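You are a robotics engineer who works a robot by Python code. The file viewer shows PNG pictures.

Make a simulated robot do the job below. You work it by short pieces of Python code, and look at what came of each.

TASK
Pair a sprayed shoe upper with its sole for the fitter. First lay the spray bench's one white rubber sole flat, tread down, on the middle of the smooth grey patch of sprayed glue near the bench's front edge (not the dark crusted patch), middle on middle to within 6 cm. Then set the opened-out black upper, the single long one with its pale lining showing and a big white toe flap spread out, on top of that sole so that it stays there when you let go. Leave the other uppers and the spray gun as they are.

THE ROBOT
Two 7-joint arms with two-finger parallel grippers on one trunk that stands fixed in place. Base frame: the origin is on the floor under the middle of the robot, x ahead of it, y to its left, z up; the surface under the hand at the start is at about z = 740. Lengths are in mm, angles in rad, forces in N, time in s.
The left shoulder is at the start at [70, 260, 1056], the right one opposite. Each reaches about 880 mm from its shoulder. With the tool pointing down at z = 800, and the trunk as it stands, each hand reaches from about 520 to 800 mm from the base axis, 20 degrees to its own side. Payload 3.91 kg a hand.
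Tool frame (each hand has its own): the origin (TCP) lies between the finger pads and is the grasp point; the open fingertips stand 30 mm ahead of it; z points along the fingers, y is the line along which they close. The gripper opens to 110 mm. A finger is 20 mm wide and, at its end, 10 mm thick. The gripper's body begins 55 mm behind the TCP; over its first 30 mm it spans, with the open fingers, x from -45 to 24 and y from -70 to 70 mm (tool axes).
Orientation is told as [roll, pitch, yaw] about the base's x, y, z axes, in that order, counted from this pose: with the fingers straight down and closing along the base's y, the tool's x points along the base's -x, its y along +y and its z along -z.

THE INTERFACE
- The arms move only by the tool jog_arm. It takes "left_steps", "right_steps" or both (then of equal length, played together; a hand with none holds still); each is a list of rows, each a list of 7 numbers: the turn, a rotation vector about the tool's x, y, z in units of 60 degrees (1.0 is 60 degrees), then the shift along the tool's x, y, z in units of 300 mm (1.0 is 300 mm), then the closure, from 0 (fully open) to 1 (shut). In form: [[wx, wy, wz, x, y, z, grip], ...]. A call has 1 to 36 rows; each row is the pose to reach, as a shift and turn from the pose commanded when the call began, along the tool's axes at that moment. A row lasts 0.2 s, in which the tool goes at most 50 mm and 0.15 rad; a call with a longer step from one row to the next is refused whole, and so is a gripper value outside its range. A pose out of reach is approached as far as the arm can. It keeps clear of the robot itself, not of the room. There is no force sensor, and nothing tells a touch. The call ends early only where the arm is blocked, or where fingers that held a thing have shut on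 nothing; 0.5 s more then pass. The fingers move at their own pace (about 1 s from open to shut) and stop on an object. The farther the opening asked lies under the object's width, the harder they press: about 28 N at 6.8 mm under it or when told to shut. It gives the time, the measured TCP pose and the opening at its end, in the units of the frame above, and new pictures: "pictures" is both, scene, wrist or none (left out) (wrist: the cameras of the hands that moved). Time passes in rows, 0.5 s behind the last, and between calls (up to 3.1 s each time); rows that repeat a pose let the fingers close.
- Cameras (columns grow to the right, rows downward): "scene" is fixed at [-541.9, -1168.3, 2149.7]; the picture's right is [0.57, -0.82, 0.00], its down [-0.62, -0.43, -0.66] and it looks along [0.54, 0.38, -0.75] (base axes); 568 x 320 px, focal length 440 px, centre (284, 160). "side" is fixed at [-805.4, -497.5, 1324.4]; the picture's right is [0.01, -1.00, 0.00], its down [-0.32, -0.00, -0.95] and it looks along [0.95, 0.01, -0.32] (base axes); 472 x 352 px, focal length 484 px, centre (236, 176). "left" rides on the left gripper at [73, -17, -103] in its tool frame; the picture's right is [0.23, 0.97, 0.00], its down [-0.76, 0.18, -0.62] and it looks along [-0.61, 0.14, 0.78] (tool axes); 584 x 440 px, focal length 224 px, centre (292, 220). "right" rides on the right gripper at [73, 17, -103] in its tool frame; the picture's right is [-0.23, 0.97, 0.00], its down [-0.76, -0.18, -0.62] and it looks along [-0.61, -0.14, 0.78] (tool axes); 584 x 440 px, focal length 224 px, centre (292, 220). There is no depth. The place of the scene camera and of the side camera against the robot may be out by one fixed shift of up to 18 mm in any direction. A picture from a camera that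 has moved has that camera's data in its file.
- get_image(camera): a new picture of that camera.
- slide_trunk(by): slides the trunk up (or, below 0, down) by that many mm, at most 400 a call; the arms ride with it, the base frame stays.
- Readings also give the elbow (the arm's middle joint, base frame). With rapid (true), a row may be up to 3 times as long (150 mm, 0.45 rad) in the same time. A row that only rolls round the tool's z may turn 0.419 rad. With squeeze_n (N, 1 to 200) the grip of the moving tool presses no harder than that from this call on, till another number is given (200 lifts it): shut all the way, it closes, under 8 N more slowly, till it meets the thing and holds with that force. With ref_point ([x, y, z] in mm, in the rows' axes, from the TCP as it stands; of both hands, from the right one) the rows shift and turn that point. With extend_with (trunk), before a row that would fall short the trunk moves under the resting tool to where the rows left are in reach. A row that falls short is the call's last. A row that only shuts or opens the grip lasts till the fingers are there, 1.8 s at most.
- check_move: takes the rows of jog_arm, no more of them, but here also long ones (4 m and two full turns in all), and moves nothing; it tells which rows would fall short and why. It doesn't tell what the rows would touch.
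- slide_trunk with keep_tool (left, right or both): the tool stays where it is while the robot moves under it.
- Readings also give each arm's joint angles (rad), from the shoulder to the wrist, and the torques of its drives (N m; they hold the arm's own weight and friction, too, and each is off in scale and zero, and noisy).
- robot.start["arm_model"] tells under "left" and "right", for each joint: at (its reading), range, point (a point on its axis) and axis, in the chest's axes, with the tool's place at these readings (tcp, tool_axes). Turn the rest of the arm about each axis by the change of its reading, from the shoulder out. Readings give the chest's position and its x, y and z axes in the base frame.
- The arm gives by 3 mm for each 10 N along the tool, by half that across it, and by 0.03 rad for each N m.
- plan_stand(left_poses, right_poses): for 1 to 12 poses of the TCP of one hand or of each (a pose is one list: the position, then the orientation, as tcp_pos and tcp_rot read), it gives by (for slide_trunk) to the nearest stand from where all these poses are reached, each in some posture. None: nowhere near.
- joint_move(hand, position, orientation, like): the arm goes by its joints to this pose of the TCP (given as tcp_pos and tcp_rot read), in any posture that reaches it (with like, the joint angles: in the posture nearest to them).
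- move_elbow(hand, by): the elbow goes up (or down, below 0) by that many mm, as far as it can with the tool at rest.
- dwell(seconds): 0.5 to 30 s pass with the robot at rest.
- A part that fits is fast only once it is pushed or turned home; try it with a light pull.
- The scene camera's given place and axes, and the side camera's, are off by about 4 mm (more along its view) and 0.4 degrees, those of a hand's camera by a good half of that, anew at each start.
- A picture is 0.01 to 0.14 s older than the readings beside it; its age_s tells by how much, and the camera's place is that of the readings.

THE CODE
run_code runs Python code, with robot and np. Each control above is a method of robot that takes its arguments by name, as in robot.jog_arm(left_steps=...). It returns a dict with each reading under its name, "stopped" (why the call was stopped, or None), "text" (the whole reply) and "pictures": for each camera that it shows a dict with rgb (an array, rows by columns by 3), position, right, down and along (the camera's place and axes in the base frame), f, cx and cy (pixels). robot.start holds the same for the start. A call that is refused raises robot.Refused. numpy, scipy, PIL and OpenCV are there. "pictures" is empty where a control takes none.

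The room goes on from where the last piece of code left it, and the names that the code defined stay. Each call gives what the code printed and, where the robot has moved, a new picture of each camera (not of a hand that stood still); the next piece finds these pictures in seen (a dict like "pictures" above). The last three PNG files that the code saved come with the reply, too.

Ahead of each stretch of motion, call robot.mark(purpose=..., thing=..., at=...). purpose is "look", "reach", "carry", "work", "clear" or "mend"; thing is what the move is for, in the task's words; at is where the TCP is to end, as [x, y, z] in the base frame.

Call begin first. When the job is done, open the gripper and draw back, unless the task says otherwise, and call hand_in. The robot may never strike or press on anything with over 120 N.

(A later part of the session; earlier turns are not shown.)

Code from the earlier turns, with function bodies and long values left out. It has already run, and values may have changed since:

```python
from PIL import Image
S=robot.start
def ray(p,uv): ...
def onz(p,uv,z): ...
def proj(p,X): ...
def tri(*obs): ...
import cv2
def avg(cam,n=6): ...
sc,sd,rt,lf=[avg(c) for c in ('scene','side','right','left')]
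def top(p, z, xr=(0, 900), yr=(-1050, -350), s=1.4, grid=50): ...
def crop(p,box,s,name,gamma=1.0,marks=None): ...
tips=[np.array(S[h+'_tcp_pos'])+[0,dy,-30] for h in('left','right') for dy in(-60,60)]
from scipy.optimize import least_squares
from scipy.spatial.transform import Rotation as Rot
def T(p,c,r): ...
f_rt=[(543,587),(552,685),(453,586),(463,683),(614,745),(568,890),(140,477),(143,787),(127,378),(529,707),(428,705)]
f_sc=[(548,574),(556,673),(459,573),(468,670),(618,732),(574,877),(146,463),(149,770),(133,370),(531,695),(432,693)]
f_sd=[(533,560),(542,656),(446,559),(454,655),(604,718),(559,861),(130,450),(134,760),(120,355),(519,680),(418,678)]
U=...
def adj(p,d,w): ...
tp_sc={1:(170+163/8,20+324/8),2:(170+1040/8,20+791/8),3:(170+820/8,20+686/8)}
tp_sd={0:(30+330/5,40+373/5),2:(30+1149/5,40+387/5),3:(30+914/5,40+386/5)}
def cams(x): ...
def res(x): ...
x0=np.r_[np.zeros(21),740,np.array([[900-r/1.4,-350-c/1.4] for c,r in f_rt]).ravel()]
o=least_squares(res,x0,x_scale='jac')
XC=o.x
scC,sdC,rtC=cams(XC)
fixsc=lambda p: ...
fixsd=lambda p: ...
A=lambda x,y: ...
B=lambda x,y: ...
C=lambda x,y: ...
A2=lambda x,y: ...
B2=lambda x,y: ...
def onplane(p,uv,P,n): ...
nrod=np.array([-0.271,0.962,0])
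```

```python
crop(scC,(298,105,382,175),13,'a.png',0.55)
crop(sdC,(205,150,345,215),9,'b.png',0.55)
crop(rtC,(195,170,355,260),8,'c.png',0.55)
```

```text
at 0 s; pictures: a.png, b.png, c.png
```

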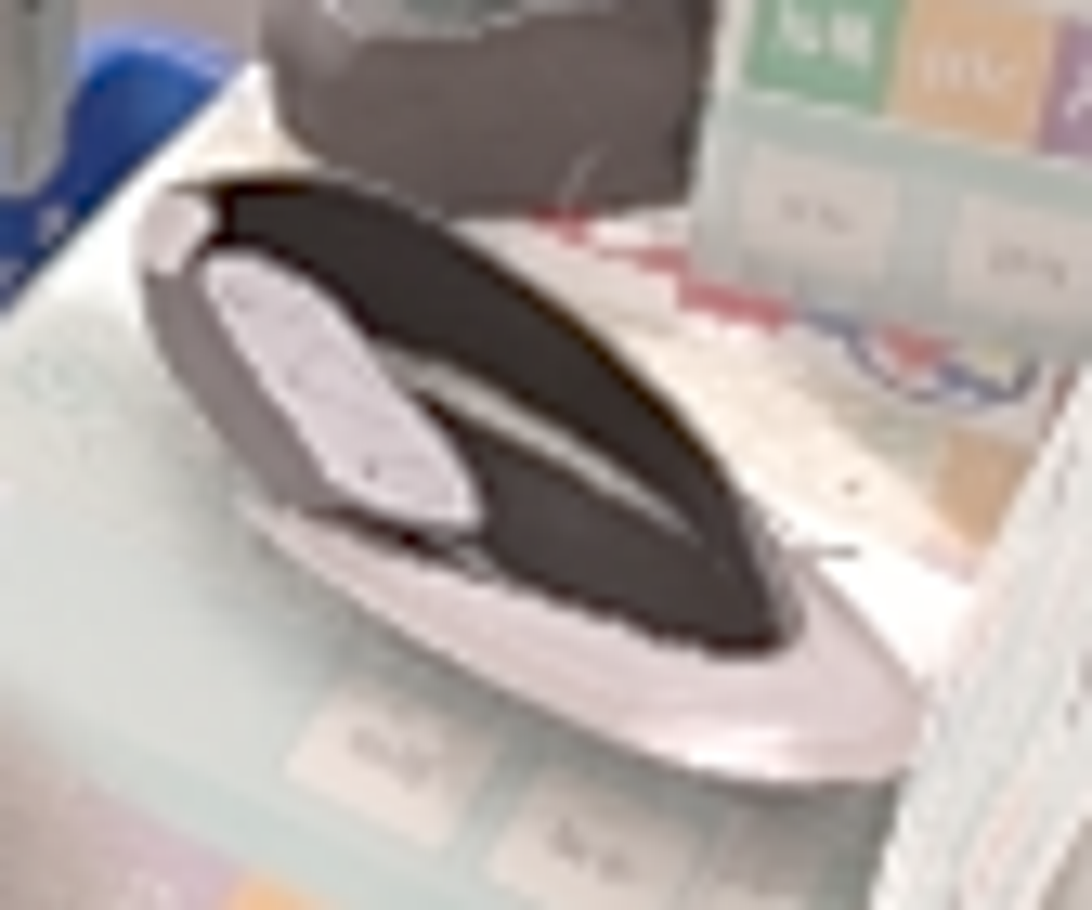

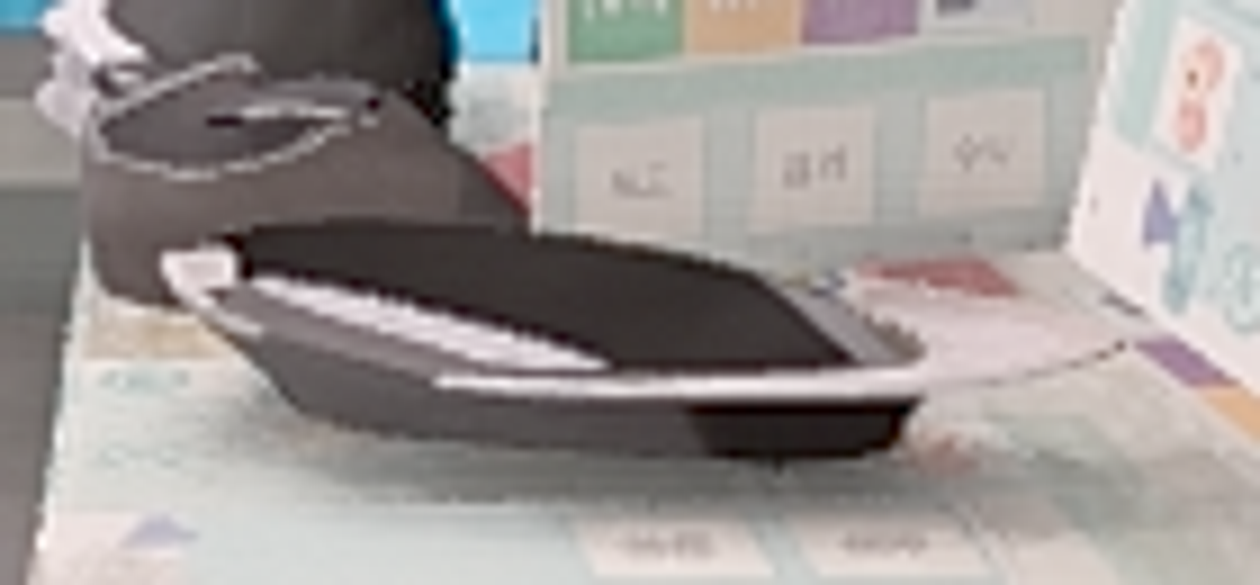

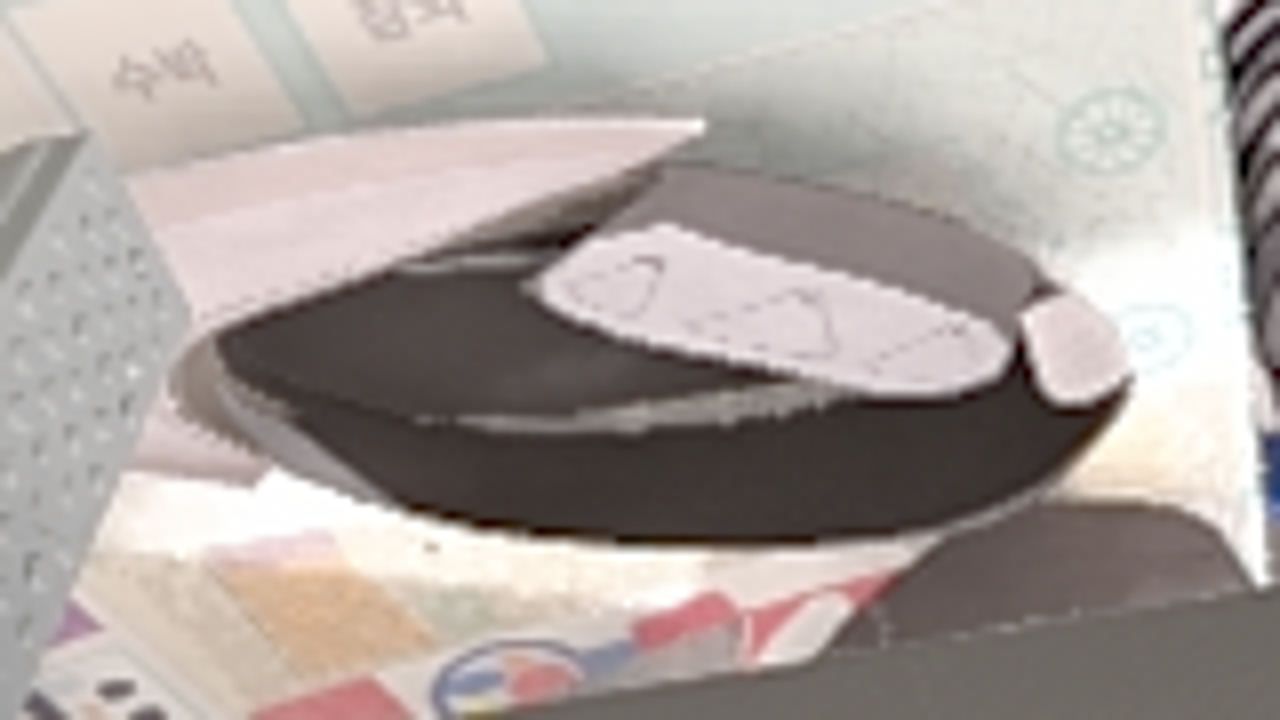

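```python
crop(lf,(0,100,140,260),7,'a.png',0.7)
Image.fromarray(top(scC,742.6,(240,600),(-700,-380),3,grid=20)).save('b.png')
Image.fromarray(top(rtC,742.6,(240,600),(-700,-380),3,grid=20)).save('c.png')
```

```text
at 0 s; pictures: a.png, b.png, c.png
```

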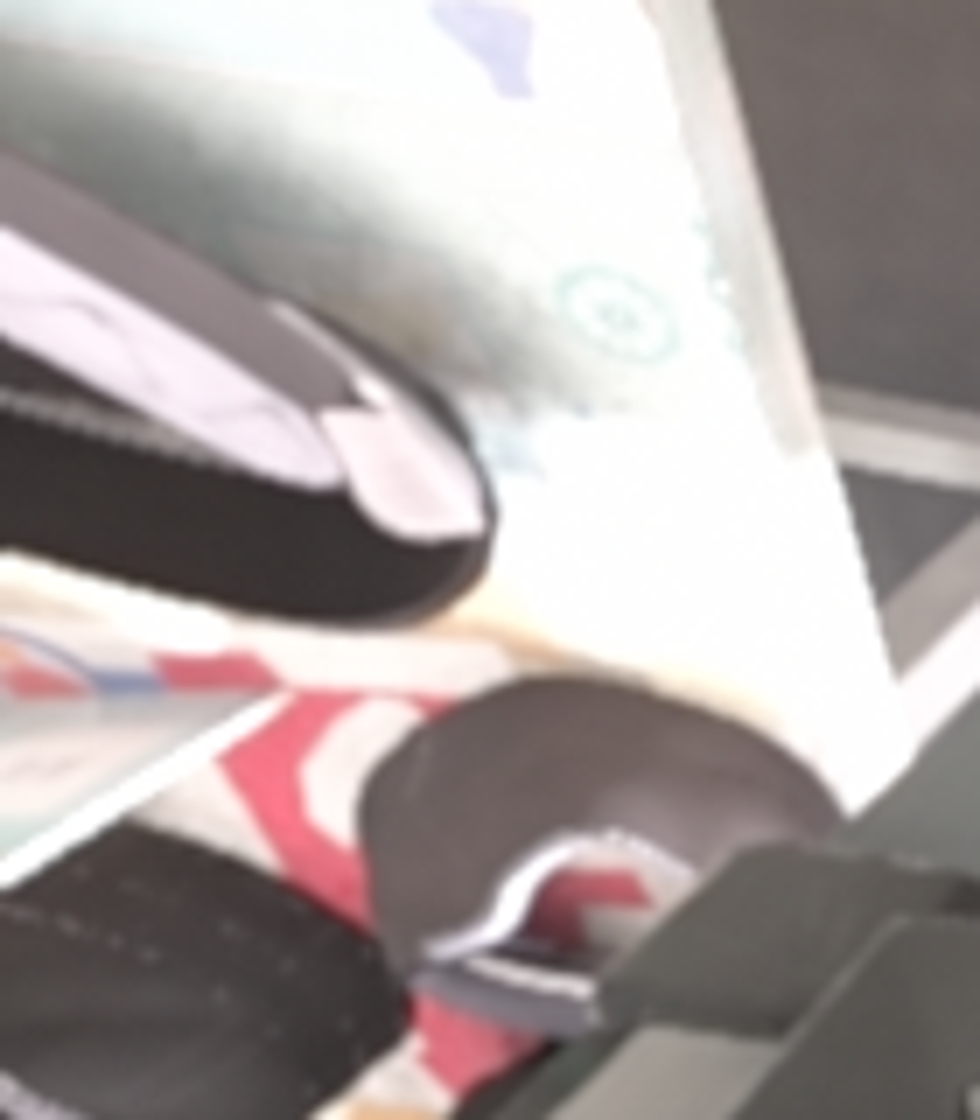

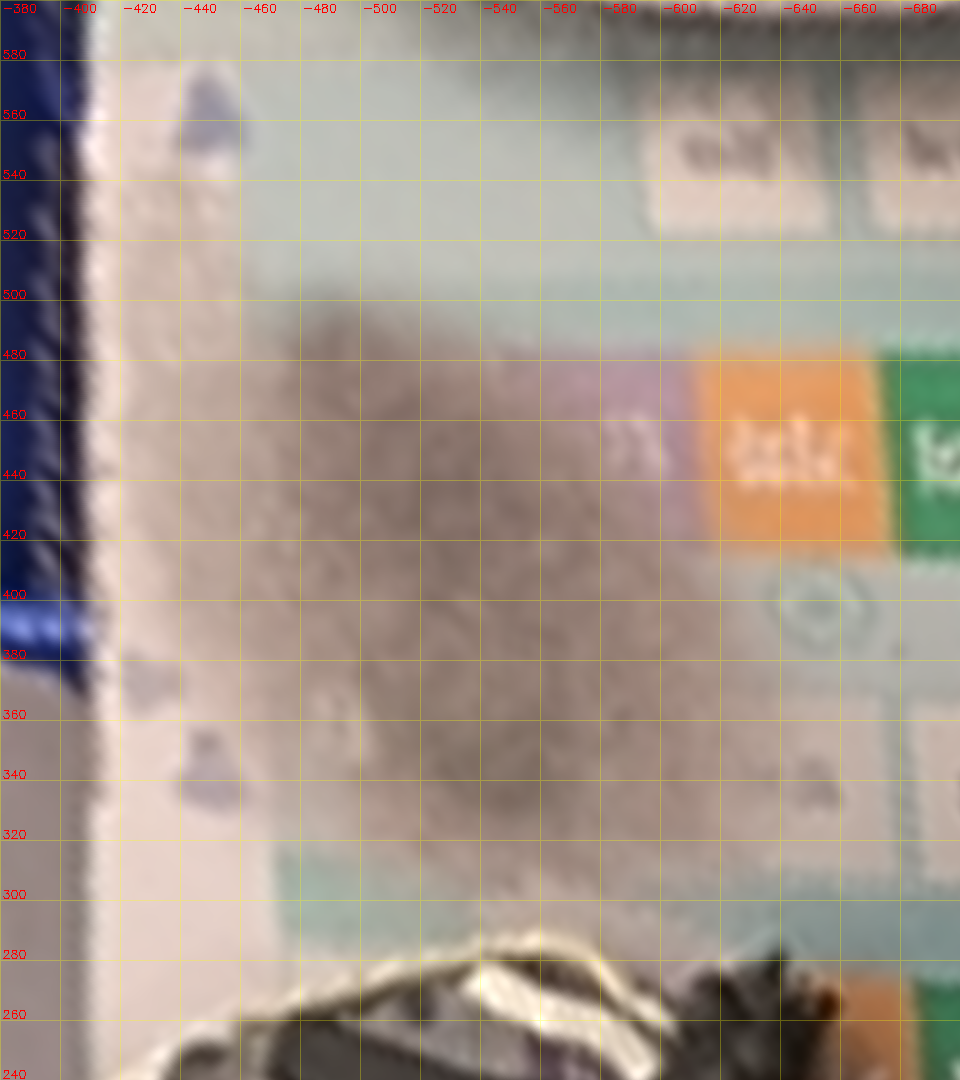

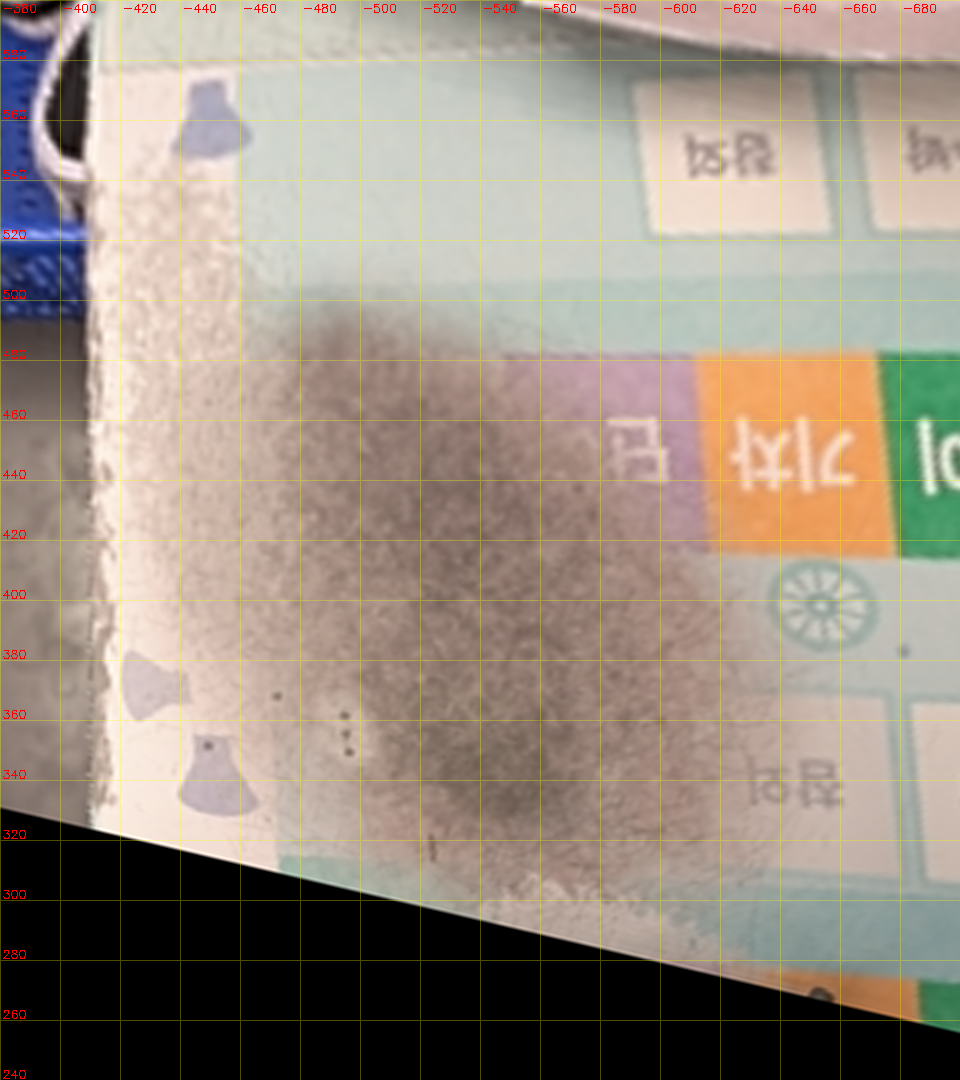

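```python
from scipy.interpolate import PchipInterpolator, CubicSpline
R0=np.diag([-1.,1,-1])
def RM(rpy): return Rot.from_euler('xyz',rpy).as_matrix()@R0
def RPY(R): return Rot.from_matrix(R@R0).as_euler('xyz')
D=np.deg2rad
cur=dict(p=np.array(S['right_tcp_pos'],float),rpy=np.array(S['right_tcp_rot'],float),g=0.)
def path(wps,step=40,astep=0.12,ease=True,start=None):
    st=start or cur
    W=np.array([np.r_[st['p'],st['rpy'],st['g']]]+[np.r_[p,r,g] for p,r,g in wps],float)
    cost=lambda a,b:max(np.linalg.norm(a[:3]-b[:3])/step,Rot.from_matrix(RM(a[3:6]).T@RM(b[3:6])).magnitude()/astep,1e-4)
    t=np.r_[0,np.cumsum([cost(a,b) for a,b in zip(W,W[1:])])]
    f=PchipInterpolator(t,W)
    tt=np.linspace(0,t[-1],300);F=f(tt)
    s=np.r_[0,np.cumsum([cost(a,b) for a,b in zip(F,F[1:])])]
    n=int(np.ceil(s[-1]+(1.25 if ease else 0)))
    w=np.ones(n)
    if ease and n>=3: w[0]=.55;w[-1]=.4;w[-2]=min(w[-2],.8)
    u=np.cumsum(w)/w.sum()*s[-1]
    return f(np.interp(u,s,tt))
def rows(Q,start=None):
    st=start or cur
    Rc=RM(st['rpy'])
    return [[*map(float,Rot.from_matrix(Rc.T@RM(q[3:6])).as_rotvec()/D(60)),*map(float,Rc.T@(q[:3]-st['p'])/300),float(np.clip(q[6],0,1))] for q in Q]
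def go(Q,**kw):
    r=robot.jog_arm(right_steps=rows(Q),**kw)
    cur.update(p=np.array(r['right_tcp_pos'],float) if r['stopped'] else Q[-1][:3].copy(),rpy=np.array(r['right_tcp_rot'],float) if r['stopped'] else Q[-1][3:6].copy(),g=float(Q[-1][6]))
    print('aim',np.round(Q[-1],3),'rows',len(Q),'stopped',r['stopped'])
    for k in r:
        if k.startswith('right') or k in('time_s','chest position'): print(k,r[k])
    return r
yaw=D(-22.5);ax=np.array([np.cos(yaw),np.sin(yaw),0])
rg=np.array([0,-D(30),yaw]);pg=np.array([277.,-846.,777.])
pre=pg-RM(rg)[:,2]*65
Q=path([(pre+[-5,45,70],rg*[1,.9,.9],.1),(pre,rg,.1)])
print(np.round(Q,2))
print(robot.check_move(right_steps=rows(Q))['text'])
print(robot.check_move(right_steps=rows([np.r_[pre,rg,.1],np.r_[pg,rg,.1],np.r_[300,-720,810,0,-D(30),D(-35),.5],np.r_[410,-478,810,0,-D(30),D(-98),.5],np.r_[410,-478,777,0,-D(30),D(-98),.5]]))['text'])
```

```text
[[ 4.12870e+02 -5.07350e+02  1.08374e+03 -0.00000e+00 -3.00000e-02
  -2.00000e-02  1.00000e-02]
 [ 3.86700e+02 -5.35100e+02  1.07678e+03 -0.00000e+00 -8.00000e-02
  -6.00000e-02  2.00000e-02]
 [ 3.61550e+02 -5.63080e+02  1.06743e+03 -0.00000e+00 -1.20000e-01
  -9.00000e-02  3.00000e-02]
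 [ 3.37700e+02 -5.91250e+02  1.05558e+03 -0.00000e+00 -1.70000e-01
  -1.30000e-01  5.00000e-02]
 [ 3.15490e+02 -6.19560e+02  1.04117e+03 -0.00000e+00 -2.20000e-01
  -1.60000e-01  6.00000e-02]
 [ 2.95320e+02 -6.47950e+02  1.02416e+03 -0.00000e+00 -2.70000e-01
  -2.00000e-01  7.00000e-02]
 [ 2.77640e+02 -6.76340e+02  1.00457e+03 -0.00000e+00 -3.10000e-01
  -2.30000e-01  8.00000e-02]
 [ 2.62930e+02 -7.04620e+02  9.82520e+02 -0.00000e+00 -3.50000e-01
  -2.70000e-01  9.00000e-02]
 [ 2.51740e+02 -7.32670e+02  9.58240e+02 -0.00000e+00 -4.00000e-01
  -3.00000e-01  9.00000e-02]
 [ 2.44590e+02 -7.60330e+02  9.32060e+02 -0.00000e+00 -4.30000e-01
  -3.30000e-01  1.00000e-01]
 [ 2.41980e+02 -7.87430e+02  9.04480e+02 -0.00000e+00 -4.70000e-01
  -3.50000e-01  1.00000e-01]
 [ 2.42750e+02 -8.10630e+02  8.73530e+02  0.00000e+00 -5.00000e-01
  -3.70000e-01  1.00000e-01]
 [ 2.45040e+02 -8.26120e+02  8.46760e+02  0.00000e+00 -5.20000e-01
  -3.90000e-01  1.00000e-01]
 [ 2.46970e+02 -8.33560e+02  8.33290e+02  0.00000e+00 -5.20000e-01
  -3.90000e-01  1.00000e-01]]
every row is in reach
right hand would fall short: row 4, 5 (row 4: joint 7 at its end (1 is at the shoulder); short by 176.0 mm and 0.733 rad; another posture of the arm reaches the last pose; with extend_with the robot looks for a place from which the rows are in reach)
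at 0 s; pictures: scene, side
```

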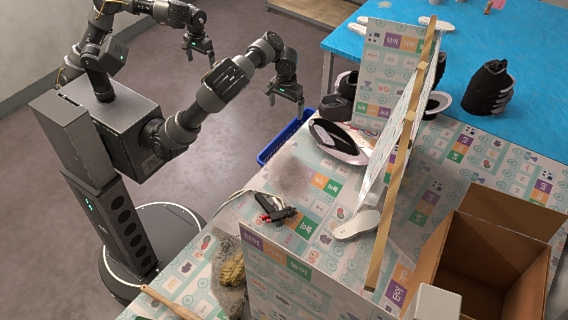

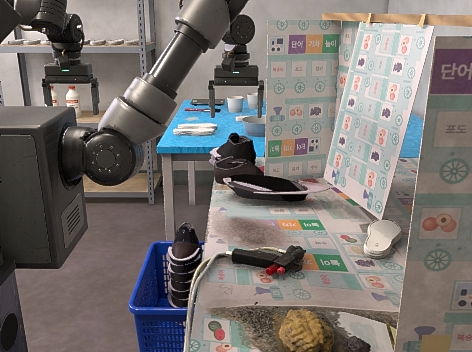

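```python
np.set_printoptions(suppress=True,linewidth=150)
for yw in(-23,-40,-50,-60,-70):
    a=np.array([np.cos(D(yw)),np.sin(D(yw)),0]);pp=np.array([400,-540,777])-a*68
    rr=[0,-D(30),D(yw)]
    L=[np.r_[pre,rg,.1],np.r_[pg,rg,.1],np.r_[290,-740,800,rg,.5],np.r_[pp+[0,0,50],rr,.5],np.r_[pp,rr,.5],np.r_[pp+[0,0,100],rr,.5],
       np.r_[600,-550,900,0,0,D(80),.5],np.r_[650,-570,790,0,0,D(80),.5],np.r_[690,-590,800,0,0,D(80),.5],np.r_[420,-520,820,0,0,D(180+yw),.5]]
    print(yw,robot.check_move(right_steps=rows(L))['text'])
```

```text
-23 right hand would fall short: row 8, 9, 10 (row 8: joint 1, 2 at its end (1 is at the shoulder); short by 71.0 mm and 0.0 rad; another posture of the arm reaches the last pose; with extend_with the robot looks for a place from which the rows are in reach)
-40 right hand would fall short: row 4, 5, 6, 7, 8, 9, 10 (row 4: joint 2, 4, 7 at its end (1 is at the shoulder); short by 17.0 mm and 0.017 rad; another posture of the arm reaches the last pose; with extend_with the robot looks for a place from which the rows are in reach)
-50 right hand would fall short: row 4, 5, 6, 7, 8, 9, 10 (row 4: joint 2, 7 at its end (1 is at the shoulder); short by 64.0 mm and 0.122 rad; another posture of the arm reaches the last pose; with extend_with the robot looks for a place from which the rows are in reach)
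-60 right hand would fall short: row 4, 5, 6, 7, 8, 9, 10 (row 4: joint 7 at its end (1 is at the shoulder); short by 107.0 mm and 0.262 rad; another posture of the arm reaches the last pose; with extend_with the robot looks for a place from which the rows are in reach)
-70 right hand would fall short: row 4, 5, 6, 7, 8, 9, 10 (row 4: joint 5, 7 at its end (1 is at the shoulder); short by 128.0 mm and 0.384 rad; another posture of the arm reaches the last pose; with extend_with the robot looks for a place from which the rows are in reach)
at 0 s; pictures: scene, side
```

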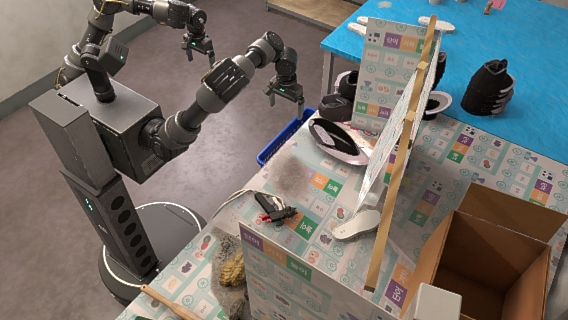

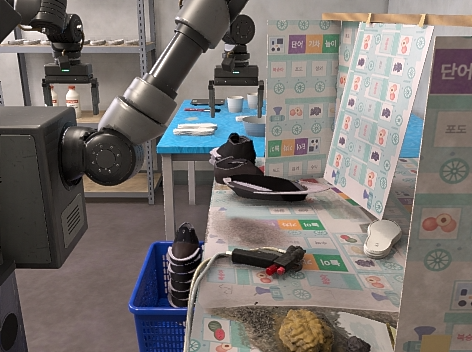

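```python
M=S['arm_model']['right'];AT=np.array(M['at']);RG=np.array(M['range']);PT=np.array(M['point']);AX=np.array(M['axis']);AX/=np.linalg.norm(AX,axis=1)[:,None]
def rod(a,t):
    K=np.array([[0,-a[2],a[1]],[a[2],0,-a[0]],[-a[1],a[0],0]]);return np.eye(3)+np.sin(t)*K+(1-np.cos(t))*K@K
def fk(q,h=1056):
    R=np.eye(3);t=np.array([0,0,h],float);pts=[];axs=[]
    for i in range(7):
        pts.append(R@PT[i]+t);axs.append(R@AX[i])
        Ri=rod(AX[i],q[i]-AT[i]); t=t+R@(PT[i]-Ri@PT[i]);R=R@Ri
    return R@np.array(M['tcp'])+t,R@np.array(M['tool_axes']).T,np.array(pts),np.array(axs)
def ik(p,R,q,h=1056,it=60):
    q=q.copy()
    for _ in range(it):
        x,Rx,pts,axs=fk(q,h)
        e=np.r_[(p-x)/300,Rot.from_matrix(R@Rx.T).as_rotvec()]
        if np.linalg.norm(e)<1e-3: return q,True
        J=np.r_[np.cross(axs,x-pts).T/300,axs.T]
        dq=J.T@np.linalg.solve(J@J.T+1e-3*np.eye(6),e)
        blk=((q<=RG[:,0]+1e-6)&(dq<0))|((q>=RG[:,1]-1e-6)&(dq>0))
        if blk.any():
            J[:,blk]=0;dq=J.T@np.linalg.solve(J@J.T+1e-3*np.eye(6),e)
        q=np.clip(q+dq*min(1,.5/max(abs(dq).max(),1e-9)),RG[:,0],RG[:,1])
    return q,False
rng=np.random.default_rng(0)
def fam(p,rpy,h,n=60,show=True):
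    out={}
    for _ in range(n):
        q,ok=ik(np.array(p,float),RM(rpy),rng.uniform(RG[:,0],RG[:,1]),h,40)
        if ok:
            m=np.minimum(q-RG[:,0],RG[:,1]-q).min();key=(int(q[1]>1.57),int(q[2]>0),int(q[5]>0),int(q[6]>0))
            if key not in out or m>out[key][0]: out[key]=(m,q)
    if show:
        for k,(m,q) in sorted(out.items()): print('   ',k,round(m,2),np.round(q,2),np.round(fk(q,h)[2][3]))
    return out
for h in(1056,1250):
    for nm,p,r in[('grasp',pg,rg),('place-23',[337,-514,777],rg),('place-98',[410,-473,777],[0,-D(30),D(-98)]),('up80',[660,-580,790],[0,0,D(80)]),('up-100',[660,-580,790],[0,0,D(-100)])]:
        print(h,nm);fam(p,r,h)
```

```text
1056 grasp
    (0, 1, 0, 0) 0.14 [ 0.51  0.7   1.34  1.36  0.33 -1.87 -1.34] [ 207. -526.  823.]
    (0, 1, 0, 1) 0.22 [-0.93  1.22  1.19  1.17 -1.2  -0.1   1.18] [  -5. -625.  986.]
    (0, 1, 1, 1) 0.4 [2.34 1.09 1.96 1.27 0.86 0.15 2.6 ] [ 186. -609. 1151.]
    (1, 0, 0, 1) 0.34 [ 2.06  1.9  -1.92  1.2  -1.12 -0.03  1.24] [ -10. -627. 1002.]
    (1, 0, 1, 1) 0.7 [ 1.18  1.86 -1.61  1.32 -0.65  0.24  1.58] [  -3. -631. 1085.]
1056 place-23
    (0, 1, 0, 1) 0.08 [ 2.51  0.8   2.47  2.43  0.26 -0.68  2.4 ] [ 237. -545. 1243.]
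    (1, 0, 0, 1) 0.08 [-0.54  2.26 -0.62  2.43  0.09 -0.68  2.43] [ 207. -564. 1237.]
1056 place-98
    (0, 0, 0, 0) 0.06 [ 2.    0.74 -2.48  2.1  -1.41 -0.12 -1.76] [ 345. -502. 1154.]
    (0, 1, 0, 0) 0.03 [ 1.85 -0.37  2.21  2.13  0.46 -0.02 -1.51] [ 423. -146. 1139.]
    (1, 1, 0, 0) 0.08 [-1.07  2.49  0.48  2.11 -1.24 -0.1  -1.75] [ 354. -478. 1182.]
1056 up80
    (0, 1, 0, 0) 0.3 [ 1.24  0.43  0.07  0.41  0.57 -1.71 -2.39] [ 405. -419.  974.]
1056 up-100
    (0, 1, 0, 1) 0.31 [ 1.24  0.52  0.24  0.39 -0.6  -1.69  1.77] [ 386. -456.  978.]
1250 grasp
    (0, 0, 1, 1) 0.91 [-0.22  1.42 -0.78  0.94 -0.05  0.32  1.78] [  74. -631. 1168.]
    (0, 1, 0, 0) 0.76 [ 0.26  0.67  1.63  0.83 -0.67 -1.25 -0.59] [ 140. -518.  981.]
    (0, 1, 0, 1) 0.45 [-0.    0.84  1.22  0.65 -1.02 -0.77  0.08] [  80. -561. 1019.]
    (0, 1, 1, 1) 0.75 [-0.41  1.18  0.17  0.83 -0.67  0.15  1.11] [  43. -612. 1111.]
    (1, 0, 0, 1) 0.0 [ 2.97  2.16 -2.38  0.66 -1.   -0.31  0.5 ] [  58. -586. 1056.]
    (1, 1, 1, 1) 0.08 [ 2.88  1.73  2.42  0.94 -0.07  0.32  1.76] [  72. -630. 1167.]
1250 place-23
    (0, 0, 0, 1) 0.48 [-0.44  1.25 -0.31  2.03 -0.34 -0.82  1.8 ] [  41. -616. 1122.]
    (0, 1, 0, 0) 0.2 [ 0.3  -0.2   1.05  2.    1.11 -1.54 -1.82] [ 194. -210.  895.]
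    (0, 1, 0, 1) 0.5 [-0.46  0.64  0.4   2.01 -0.93 -0.93  1.42] [ -35. -495.  971.]
    (1, 1, 0, 1) 0.01 [ 2.87  1.8   2.55  2.03 -0.24 -0.81  1.86] [  67. -624. 1144.]
1250 place-98
    (0, 0, 0, 0) 0.18 [ 1.39  0.72 -2.25  1.68 -1.28 -0.44 -1.92] [ 362. -491. 1176.]
    (0, 0, 0, 1) 0.11 [ 0.06  0.52 -0.2   1.78  0.08 -1.9   1.79] [ 120. -444.  922.]
    (0, 1, 0, 0) 0.1 [ 1.4  -0.31  2.3   1.77  0.32 -0.12 -1.16] [ 429. -168. 1166.]
    (0, 1, 0, 1) 0.1 [ 0.05  0.41  0.01  1.77 -0.35 -1.91  1.99] [ 119. -411.  905.]
1250 up80
1250 up-100
at 0 s; pictures: none, as the robot has not moved
```

```python
A3=lambda x,y:(scC,(298+x/13,105+y/13))
B3=lambda x,y:(sdC,(205+x/9,150+y/9))
C3=lambda x,y:(rtC,(195+x/8,170+y/8))
L3=lambda x,y:(lf,(x/7,100+y/7))
def dense(P,n=300):
    P=np.array(P,float);t=np.r_[0,np.cumsum(np.linalg.norm(np.diff(P,axis=0),axis=1))]
    return PchipInterpolator(t,P)(np.linspace(0,t[-1],n))
def curve(F1,P1,F2,P2,zr=(738,840)):
    c2=dense([F2(*q)[1] for q in P2]);p2=F2(0,0)[0];out=[]
    for q in P1:
        zs=np.arange(*zr,.5);X=np.array([onz(*F1(*q),z) for z in zs])
        d=np.linalg.norm(proj(p2,X)[:,None]-c2[None],axis=2).min(1);i=d.argmin();out.append(np.r_[X[i],d[i]])
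    return np.round(out,1)
farS=[(200,245),(235,235),(300,224),(400,221),(500,226),(600,240),(700,262),(760,273),(840,305),(920,350)]
farR=[(1130,385),(1090,450),(1040,495),(950,527),(850,543),(700,549),(550,541),(450,522),(380,500),(280,455),(225,400),(210,350)]
print('far rim\n',curve(C3,farR,B3,farS))
print('near rim\n',curve(C3,[(1050,285),(1000,245),(950,215),(850,185),(750,168),(665,165)],B3,[(180,285),(200,300),(260,335),(340,360),(435,380),(520,395)]))
print('keel side',np.round([onz(*B3(*q),742.6) for q in[(305,415),(400,437),(500,448),(700,460),(850,457),(895,445)]]))
print('slit right',np.round([onz(*C3(*q),742.6) for q in[(410,420),(500,420),(500,432),(650,407),(650,432),(780,382),(850,400)]]))
print('slit scene',np.round([onz(*A3(*q),742.6) for q in[(380,345),(400,380),(530,425),(520,440),(690,535)]]))
print('flap outer\n',curve(C3,[(705,122),(600,118),(450,122),(300,145),(130,180)],B3,[(437,383),(550,390),(700,393),(850,390),(1000,375),(1130,340)]))
print('lining end',tri(A3(478,525),B3(610,365),C3(530,285)),'lining heel',tri(A3(210,255),B3(255,280),C3(1005,355)))
print('near rim end',tri(A3(290,505),C3(665,165)))
print('toe inner',tri(A3(785,640),C3(217,342)))
```

```text
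far rim
 [[ 667.4 -450.8  810.     3.6]
 [ 697.  -463.7  799.5    0.1]
 [ 710.8 -480.   799.5    0. ]
 [ 715.5 -507.4  801.5    0. ]
 [ 713.7 -537.1  803.     0. ]
 [ 705.9 -580.7  803.     0. ]
 [ 696.7 -624.6  798.5    0.1]
 [ 684.3 -651.9  796.5    0.1]
 [ 670.9 -668.7  797.     0.1]
 [ 651.4 -692.9  792.5    0.1]
 [ 625.3 -697.1  797.5    0.1]
 [ 599.7 -686.6  810.5    0.1]]
near rim
 [[ 640.7 -467.   795.     0. ]
 [ 626.  -478.1  793.5    0. ]
 [ 614.3 -489.4  792.5    0.1]
 [ 600.9 -513.3  790.     0.1]
 [ 591.2 -537.7  788.     0.1]
 [ 586.7 -559.5  785.5    0.1]]
keel side [[ 671. -500.  743.]
 [ 649. -535.  743.]
 [ 639. -570.  743.]
 [ 628. -641.  743.]
 [ 632. -695.  743.]
 [ 644. -712.  743.]]
slit right [[ 684. -674.  743.]
 [ 691. -645.  743.]
 [ 696. -647.  743.]
 [ 697. -597.  743.]
 [ 707. -600.  743.]
 [ 696. -554.  743.]
 [ 709. -534.  743.]]
slit scene [[ 707. -523.  743.]
 [ 697. -537.  743.]
 [ 704. -584.  743.]
 [ 695. -585.  743.]
 [ 690. -654.  743.]]
flap outer
 [[ 572.9 -544.9  792.5    0.1]
 [ 564.9 -570.   794.     0.1]
 [ 556.4 -606.3  796.     0.1]
 [ 553.5 -645.   797.     0.1]
 [ 552.2 -690.1  799.     0.1]]
lining end (array([ 619.7, -608. ,  781. ]), [1.5, 1.1, 1.5]) lining heel (array([ 657.7, -481.7,  800.4]), [1.6, 1.1, 0.6])
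near rim end (array([ 584.3, -558.6,  790.8]), [0.5, 0.5])
toe inner (array([ 634. , -711.3,  768.1]), [8.0, 8.0])
at 0 s; pictures: none, as the robot has not moved
```

```python
def RW(h,th,lam,flip=False):
    R=Rot.from_euler('ZXY',[D(h),D(lam),-D(th)]).as_matrix()@R0
    return R@np.diag([-1.,-1,1]) if flip else R
for h in(1056,980):
  for th,lam in[(15,15),(30,8),(30,15),(40,10)]:
    for fl in(0,1):
        print(h,th,lam,fl);fam([710,-560,790],RPY(RW(-98,th,lam,fl)),h,25)
for ps in(-25,-60,-98):
    dl=D(ps+100);off=Rot.from_euler('z',dl).apply([710-665,-560+600,0])
    for fl in(0,1):
        print('place',ps,fl);fam(np.array([400,-540,815])+off,RPY(RW(ps+2,30,0,fl)),1056,30)
```

```text
1056 15 15 0
    (0, 0, 0, 1) 0.56 [ 1.17  0.52 -0.12  0.59 -0.85 -1.42  2.22] [ 386. -444.  954.]
    (0, 0, 1, 0) 0.16 [ 1.59  0.39 -2.39  0.28 -1.07  0.47 -2.84] [ 428. -384. 1041.]
    (0, 1, 1, 0) 0.24 [ 1.57  0.32  1.96  0.27  1.07  0.47 -0.6 ] [ 420. -407. 1045.]
1056 15 15 1
    (0, 0, 1, 1) 0.17 [ 1.59  0.39 -2.39  0.27 -1.07  0.47  0.3 ] [ 429. -383. 1040.]
    (0, 1, 0, 0) 0.46 [ 1.06  0.47  0.02  0.75 -0.54 -1.55 -1.24] [ 380. -431.  919.]
    (0, 1, 1, 1) 0.29 [1.69 0.22 2.27 0.68 0.72 0.57 2.08] [ 434. -366. 1080.]
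1056 30 8 0
    (0, 0, 0, 1) 0.44 [ 1.17  0.46 -0.36  0.6  -0.42 -1.56  1.94] [ 398. -417.  947.]
    (0, 1, 1, 0) 0.3 [ 1.56  0.24  2.18  0.34  0.75  0.89 -0.87] [ 432. -373. 1036.]
1056 30 8 1
    (0, 0, 0, 0) 0.43 [ 1.13  0.39 -0.4   0.62  0.36 -1.57 -1.89] [ 402. -393.  929.]
    (0, 1, 1, 1) 0.37 [1.58 0.21 2.19 0.4  0.71 0.87 2.22] [ 435. -364. 1041.]
1056 30 15 0
    (0, 0, 0, 1) 0.5 [ 1.14  0.28 -0.24  0.53  0.96 -1.33  0.7 ] [ 415. -357.  932.]
    (0, 1, 0, 1) 0.02 [ 1.41  0.2   0.3   0.05  1.09 -0.71  0.45] [ 438. -346. 1025.]
    (0, 1, 1, 0) 0.1 [ 1.72  0.1   2.47  0.85  0.16  0.64 -1.38] [ 444. -315. 1088.]
1056 30 15 1
    (0, 0, 0, 0) 0.55 [ 1.09  0.34 -0.34  0.66  0.8  -1.46 -2.26] [ 403. -376.  915.]
    (0, 1, 1, 1) 0.27 [1.51 0.16 1.59 0.38 1.06 0.37 2.73] [ 438. -349. 1033.]
1056 40 10 0
    (0, 0, 0, 1) 0.48 [ 1.12  0.37 -0.6   0.58  0.56 -1.53  1.2 ] [ 405. -380.  924.]
    (0, 1, 1, 0) 0.34 [ 1.52  0.14  1.93  0.38  0.79  0.82 -0.69] [ 439. -343. 1026.]
1056 40 10 1
    (0, 0, 0, 0) 0.48 [ 1.13  0.36 -0.6   0.57  0.58 -1.52 -1.95] [ 406. -379.  925.]
    (0, 1, 1, 1) 0.23 [1.5  0.19 1.93 0.27 0.84 0.87 2.51] [ 434. -360. 1021.]
980 15 15 0
    (0, 0, 0, 1) 0.45 [ 1.31  0.52 -0.07  0.54 -1.02 -1.54  2.31] [ 397. -445.  926.]
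    (0, 0, 1, 0) 0.07 [ 1.73  0.38 -2.5   0.3  -1.16  0.57 -2.87] [ 428. -382. 1011.]
    (0, 1, 0, 1) 0.28 [ 1.13  0.44  0.06  0.86 -0.37 -1.72  1.69] [ 392. -424.  864.]
    (0, 1, 1, 0) 0.41 [ 1.8   0.22  2.15  0.64  0.9   0.61 -0.96] [ 428. -367. 1045.]
980 15 15 1
    (0, 0, 0, 0) 0.43 [ 1.32  0.52 -0.09  0.52 -1.03 -1.53 -0.81] [ 397. -446.  930.]
    (0, 0, 1, 1) 0.07 [ 1.73  0.38 -2.49  0.31 -1.15  0.56  0.28] [ 427. -384. 1013.]
    (0, 1, 1, 1) 0.44 [1.76 0.24 2.05 0.53 1.03 0.57 2.32] [ 427. -378. 1033.]
980 30 8 0
    (0, 0, 0, 1) 0.38 [ 1.34  0.47 -0.35  0.51 -0.77 -1.63  2.19] [ 410. -422.  931.]
    (0, 1, 1, 0) 0.3 [ 1.69  0.24  2.13  0.34  0.9   0.95 -0.82] [ 430. -376. 1006.]
980 30 8 1
    (0, 0, 0, 0) 0.33 [ 1.29  0.47 -0.31  0.59 -0.65 -1.68 -1.07] [ 407. -423.  915.]
    (0, 1, 1, 1) 0.3 [1.69 0.24 2.14 0.34 0.89 0.95 2.32] [ 430. -376. 1006.]
980 30 15 0
    (0, 0, 0, 1) 0.4 [ 1.34  0.51 -0.41  0.57 -1.07 -1.52  2.54] [ 403. -435.  931.]
    (0, 0, 1, 0) 0.01 [ 1.68  0.28 -2.56  0.26 -1.23  0.38 -2.81] [ 439. -349.  995.]
    (0, 1, 1, 0) 0.47 [ 1.68  0.07  1.79  0.65  0.97  0.51 -0.72] [ 444. -317. 1016.]
980 30 15 1
    (0, 0, 0, 0) 0.44 [ 1.31  0.51 -0.36  0.6  -1.03 -1.56 -0.65] [ 401. -436.  922.]
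    (0, 0, 1, 1) 0.01 [ 1.68  0.29 -2.56  0.28 -1.22  0.38  0.34] [ 438. -350.  996.]
    (0, 1, 1, 1) 0.46 [1.72 0.05 1.91 0.73 0.84 0.57 2.29] [ 444. -309. 1025.]
980 40 10 0
    (0, 0, 0, 1) 0.4 [ 1.28  0.31 -0.63  0.44  0.93 -1.54  0.79] [ 428. -357.  900.]
    (0, 1, 1, 0) 0.45 [ 1.67  0.05  1.94  0.62  0.74  0.81 -0.88] [ 445. -308. 1008.]
980 40 10 1
    (0, 0, 0, 0) 0.4 [ 1.35  0.47 -0.57  0.52 -0.87 -1.6  -0.75] [ 412. -416.  932.]
    (0, 1, 1, 1) 0.17 [1.77 0.03 2.4  0.81 0.03 0.85 1.65] [ 444. -293. 1034.]
place -25 0
    (0, 1, 0, 1) 0.05 [ 2.27  0.33  2.31  2.47  0.71 -0.6   2.58] [ 352. -405. 1265.]
    (1, 0, 0, 1) 0.06 [-0.59  2.5  -0.5   2.46  0.04 -0.63  2.71] [ 256. -499. 1285.]
    (1, 1, 0, 1) 0.02 [-0.74  1.69  0.65  2.49 -1.34 -0.54  2.94] [ 132. -633. 1088.]
place -25 1
    (0, 0, 0, 0) 0.02 [ 2.21  1.47 -2.27  2.49 -1.39 -0.53 -0.2 ] [ 132. -634. 1077.]
    (0, 1, 0, 0) 0.06 [ 2.44  0.5   2.51  2.46  0.32 -0.62 -0.49] [ 296. -459. 1287.]
    (1, 0, 0, 0) 0.06 [-0.6   2.51 -0.51  2.46  0.06 -0.63 -0.44] [ 259. -495. 1286.]
    (1, 1, 0, 0) 0.0 [-1.15  1.66  1.12  2.49 -1.42 -0.52 -0.19] [ 131. -634. 1069.]
place -60 0
    (0, 0, 0, 0) 0.03 [ 2.2   0.93 -2.53  2.36 -1.37 -0.43 -2.38] [ 280. -552. 1176.]
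    (0, 1, 0, 0) 0.17 [ 2.03 -0.21  2.24  2.35  0.54 -0.45 -2.45] [ 415. -205. 1204.]
    (1, 1, 0, 0) 0.16 [-0.82  2.38  0.31  2.35 -1.09 -0.44 -2.39] [ 295. -515. 1225.]
place -60 1
    (0, 0, 0, 1) 0.03 [ 2.15  0.97 -2.44  2.36 -1.44 -0.43  0.76] [ 277. -560. 1162.]
    (0, 1, 0, 1) 0.09 [ 2.17 -0.07  2.47  2.35  0.25 -0.46  0.7 ] [ 397. -251. 1248.]
    (1, 1, 0, 1) 0.16 [-0.87  2.29  0.44  2.35 -1.22 -0.44  0.76] [ 287. -535. 1203.]
place -98 0
    (0, 0, 0, 0) 0.0 [ 2.13  0.73 -2.57  1.98 -1.36 -0.05 -1.97] [ 331. -501. 1189.]
    (0, 1, 0, 0) 0.03 [ 1.28 -0.37  1.16  1.98  1.43 -0.06 -1.42] [ 421. -150.  964.]
    (0, 1, 1, 0) 0.06 [ 2.11 -0.14  2.51  2.04  0.08  0.12 -1.68] [ 406. -223. 1228.]
    (1, 1, 0, 0) 0.12 [-0.98  2.45  0.49  1.99 -1.29 -0.03 -1.96] [ 335. -490. 1202.]
    (1, 1, 1, 0) 0.03 [-0.93  2.54  0.35  2.   -1.14  0.01 -1.93] [ 341. -467. 1223.]
place -98 1
    (0, 0, 0, 1) 0.05 [ 2.1   0.76 -2.51  1.98 -1.41 -0.06  1.17] [ 329. -508. 1180.]
    (0, 1, 0, 1) 0.02 [ 1.27 -0.36  1.14  1.97  1.45 -0.07  1.72] [ 421. -151.  961.]
    (0, 1, 1, 1) 0.08 [ 2.1  -0.16  2.49  2.04  0.11  0.12  1.47] [ 407. -219. 1225.]
    (1, 1, 0, 1) 0.11 [-1.01  2.41  0.57  1.98 -1.36 -0.05  1.17] [ 331. -500. 1190.]
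    (1, 1, 1, 1) 0.0 [-0.92  2.57  0.3   2.   -1.09  0.02  1.21] [ 344. -458. 1229.]
at 0 s; pictures: none, as the robot has not moved
```

```python
def best(p,R,h,q0=np.array([0.1,0.7,0,1.5,-0.3,-1.2,1.6]),n=25):
    b=(-1,None)
    for i in range(n):
        q,ok=ik(np.array(p,float),R,np.clip(q0+rng.normal(0,.45,7),RG[:,0],RG[:,1]),h,40)
        if ok and q[1]<1.6 and abs(q[2])<1.6:
            m=np.minimum(q-RG[:,0],RG[:,1]-q).min()
            if m>b[0]: b=(m,q)
    return (round(b[0],2),np.round(b[1],2),np.round(fk(b[1],h)[2][3])) if b[1] is not None else None
for h in(1130,1200,1260,1320):
    print('h',h,'grasp',best(pg,RM(rg),h),'\n  upper',best([710,-560,790],RW(-98,40,8),h))
    for ps in(-25,-50,-75,-98):
        a=np.array([np.cos(D(ps)),np.sin(D(ps)),0])
        off=Rot.from_euler('z',D(ps+100)).apply([45,40,0])
        print('  ',ps,best(np.array([400,-540,777])-68*a,RW(ps,30,0),h),'\n       ',best(np.array([400,-540,815])+off,RW(ps+2,40,4),h))
```

```text
h 1130 grasp (np.float64(0.41), array([-0.72,  1.17,  0.89,  1.09, -1.05, -0.09,  1.09]), array([   2., -618., 1024.])) 
  upper (np.float64(0.29), array([ 1.15,  0.34, -0.63,  0.32,  0.02, -1.34,  1.74]), array([ 411., -371., 1005.]))
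   -25 (np.float64(0.19), array([-0.87,  1.47,  0.37,  2.32, -0.87, -0.82,  2.42]), array([  68., -638., 1091.])) 
        (np.float64(0.12), array([ 0.3 , -0.21,  0.98,  2.4 ,  0.29, -1.86, -0.88]), array([ 198., -206.,  777.]))
   -50 (np.float64(0.17), array([ 0.17, -0.16,  0.96,  2.34, -0.67, -1.83,  0.46]), array([ 152., -225.,  761.])) 
        (np.float64(0.15), array([-0.11,  0.32,  0.33,  2.37, -0.04, -1.75,  0.7 ]), array([  60., -390.,  774.]))
   -75 None 
        None
   -98 None 
        None
h 1200 grasp (np.float64(0.82), array([-0.33,  1.59, -0.87,  1.1 ,  0.11,  0.29,  1.98]), array([  84., -639., 1179.])) 
  upper None
   -25 (np.float64(0.36), array([-0.48,  0.92,  0.29,  2.15, -1.08, -0.92,  1.94]), array([  -6., -566.,  989.])) 
        (np.float64(0.27), array([-0.39,  0.69,  0.44,  2.24, -1.12, -0.98,  1.74]), array([ -11., -511.,  927.]))
   -50 (np.float64(0.34), array([-0.26,  0.62, -0.17,  2.17,  0.95, -1.61,  0.34]), array([  20., -476.,  892.])) 
        (np.float64(0.3), array([-0.08,  0.16,  0.61,  2.22, -0.99, -1.53,  1.33]), array([  65., -337.,  828.]))
   -75 (np.float64(0.16), array([-0.12,  0.54, -0.04,  2.08,  0.03, -1.85,  1.41]), array([  63., -453.,  873.])) 
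        (np.float64(0.17), array([ 0.  ,  0.71, -0.23,  2.08, -0.03, -1.84,  1.64]), array([ 101., -502.,  909.]))
   -98 None 
        (np.float64(0.04), array([ 0.67, -0.33,  0.77,  1.77,  1.42, -0.39, -0.77]), array([ 315., -157.,  929.]))
h 1260 grasp (np.float64(0.87), array([ 0.09,  1.41, -1.24,  0.9 ,  0.08,  0.33,  1.9 ]), array([  88., -629., 1174.])) 
  upper None
   -25 (np.float64(0.53), array([-0.43,  0.56,  0.42,  1.99, -0.91, -0.98,  1.35]), array([ -35., -470.,  962.])) 
        (np.float64(0.42), array([-0.43,  0.48,  0.42,  2.09, -0.71, -0.95,  1.18]), array([ -40., -447.,  948.]))
   -50 (np.float64(0.51), array([-0.27,  0.48,  0.28,  2.  , -0.91, -1.37,  1.74]), array([   9., -443.,  933.])) 
        (np.float64(0.45), array([-0.24,  0.53, -0.18,  2.06,  0.76, -1.31,  0.5 ]), array([  20., -447.,  933.]))
   -75 (np.float64(0.33), array([-0.14,  0.55, -0.11,  1.93, -0.03, -1.68,  1.55]), array([  55., -454.,  934.])) 
        (np.float64(0.32), array([ 0.01,  0.75, -0.37,  1.94, -0.07, -1.69,  1.82]), array([ 100., -509.,  976.]))
   -98 (np.float64(0.13), array([ 0.05,  0.49, -0.14,  1.76, -0.05, -1.87,  1.87]), array([ 117., -434.,  926.])) 
        (np.float64(0.11), array([ 0.18,  0.65, -0.38,  1.74,  0.  , -1.9 ,  1.96]), array([ 153., -480.,  962.]))
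h 1320 grasp (np.float64(0.53), array([ 0.13,  1.19, -1.15,  0.57,  0.  ,  0.45,  1.76]), array([ 104., -600., 1155.])) 
  upper None
   -25 (np.float64(0.7), array([-0.37,  0.3 ,  0.51,  1.81, -0.64, -0.95,  0.79]), array([ -33., -386.,  977.])) 
        (np.float64(0.6), array([-0.35,  0.22,  0.52,  1.91, -0.56, -0.87,  0.7 ]), array([ -31., -356.,  967.]))
   -50 (np.float64(0.68), array([-0.  ,  1.02, -0.71,  1.84, -0.49, -1.14,  2.28]), array([  93., -572., 1106.])) 
        (np.float64(0.62), array([-0.27,  0.37, -0.04,  1.89,  0.52, -1.11,  0.56]), array([   6., -396.,  971.]))
   -75 (np.float64(0.51), array([-0.03,  0.59, -0.14,  1.7 , -0.91, -1.5 ,  2.42]), array([  90., -468., 1003.])) 
        (np.float64(0.46), array([ 0.07,  0.78, -0.57,  1.77, -0.09, -1.54,  2.01]), array([ 115., -514., 1042.]))
   -98 (np.float64(0.31), array([ 0.06,  0.49, -0.24,  1.58, -0.03, -1.7 ,  1.93]), array([ 119., -431.,  985.])) 
        (np.float64(0.26), array([ 0.19,  0.63, -0.47,  1.57, -0.01, -1.74,  2.07]), array([ 155., -471., 1016.]))
at 0 s; pictures: none, as the robot has not moved
```

```python
robot.mark(purpose='reach',thing='white rubber sole',at=pg.tolist())
r=robot.slide_trunk(by=210,keep_tool='right');print(r['text'])
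cur.update(p=np.array(r['right_tcp_pos'],float),rpy=np.array(r['right_tcp_rot'],float))
Q=path([(pre+[-5,45,70],rg*[1,.9,.9],.1),(pre,rg,.1)])
print(robot.check_move(right_steps=rows(Q))['text'])
for yw in(-50,-60,-70,-80,-98):
    a=np.array([np.cos(D(yw)),np.sin(D(yw)),0]);pp=np.array([400,-540,777])-a*68
    rr=[0,-D(30),D(yw)]
    L=list(Q)+[np.r_[pg,rg,.1],np.r_[290,-740,800,rg,.5],np.r_[pp+[0,0,50],rr,.5],np.r_[pp,rr,.5],np.r_[pp+[0,0,80],rr,.5]]
    print(yw,robot.check_move(right_steps=rows(L))['text'])
```

```text
time_s: 3.6
left_tcp_pos: [453.3, -59.8, 1296.5]
left_tcp_rot: [0.0, 0.001, 0.0]
left_opening: 110.3
left_joint angles: [2.559, -0.204, -2.068, 1.417, -0.963, 1.058, -3.004]
left_joint torques: [11.17, 7.59, 2.47, -5.77, 0.14, 0.1, 0.08]
left_elbow: [282.4, 154.9, 1564.5]
right_tcp_pos: [425.4, -492.1, 1085.9]
right_tcp_rot: [-0.001, 0.0, 0.002]
right_opening: 110.2
right_joint angles: [-0.517, 2.265, 0.182, 1.977, -0.93, 0.375, 2.353]
right_joint torques: [10.05, 11.89, 2.49, -1.89, -0.15, 0.16, 0.1]
right_elbow: [214.6, -548.5, 1465.0]
trunk travel left (down, up): [-776.0, 164.0]
chest position: [0.3, -1.1, 1264.4]
chest axes: [[1.0, 0.0, -0.0001], [0.0, 1.0, 0.0002], [0.0001, -0.0002, 1.0]]
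every row is in reach
-50 right hand would fall short: row 17, 19 (row 17: joint 7 at its end (1 is at the shoulder); short by 20.0 mm and 0.035 rad; another posture of the arm reaches the last pose; with extend_with the robot looks for a place from which the rows are in reach)
-60 right hand would fall short: row 17, 18, 19 (row 17: joint 7 at its end (1 is at the shoulder); short by 54.0 mm and 0.122 rad; another posture of the arm reaches the last pose; with extend_with the robot looks for a place from which the rows are in reach)
-70 right hand would fall short: row 17, 18, 19 (row 17: joint 7 at its end (1 is at the shoulder); short by 79.0 mm and 0.227 rad; another posture of the arm reaches the last pose; with extend_with the robot looks for a place from which the rows are in reach)
-80 right hand would fall short: row 17, 18, 19 (row 17: joint 7 at its end (1 is at the shoulder); short by 98.0 mm and 0.349 rad; another posture of the arm reaches the last pose; with extend_with the robot looks for a place from which the rows are in reach)
-98 right hand would fall short: row 17, 18, 19 (row 17: joint 5, 7 at its end (1 is at the shoulder); short by 118.0 mm and 0.524 rad; the last pose is in reach with the trunk moved by -50.0 mm; with extend_with the robot looks for a place from which the rows are in reach)
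at 4 s; pictures: scene, left, side
```

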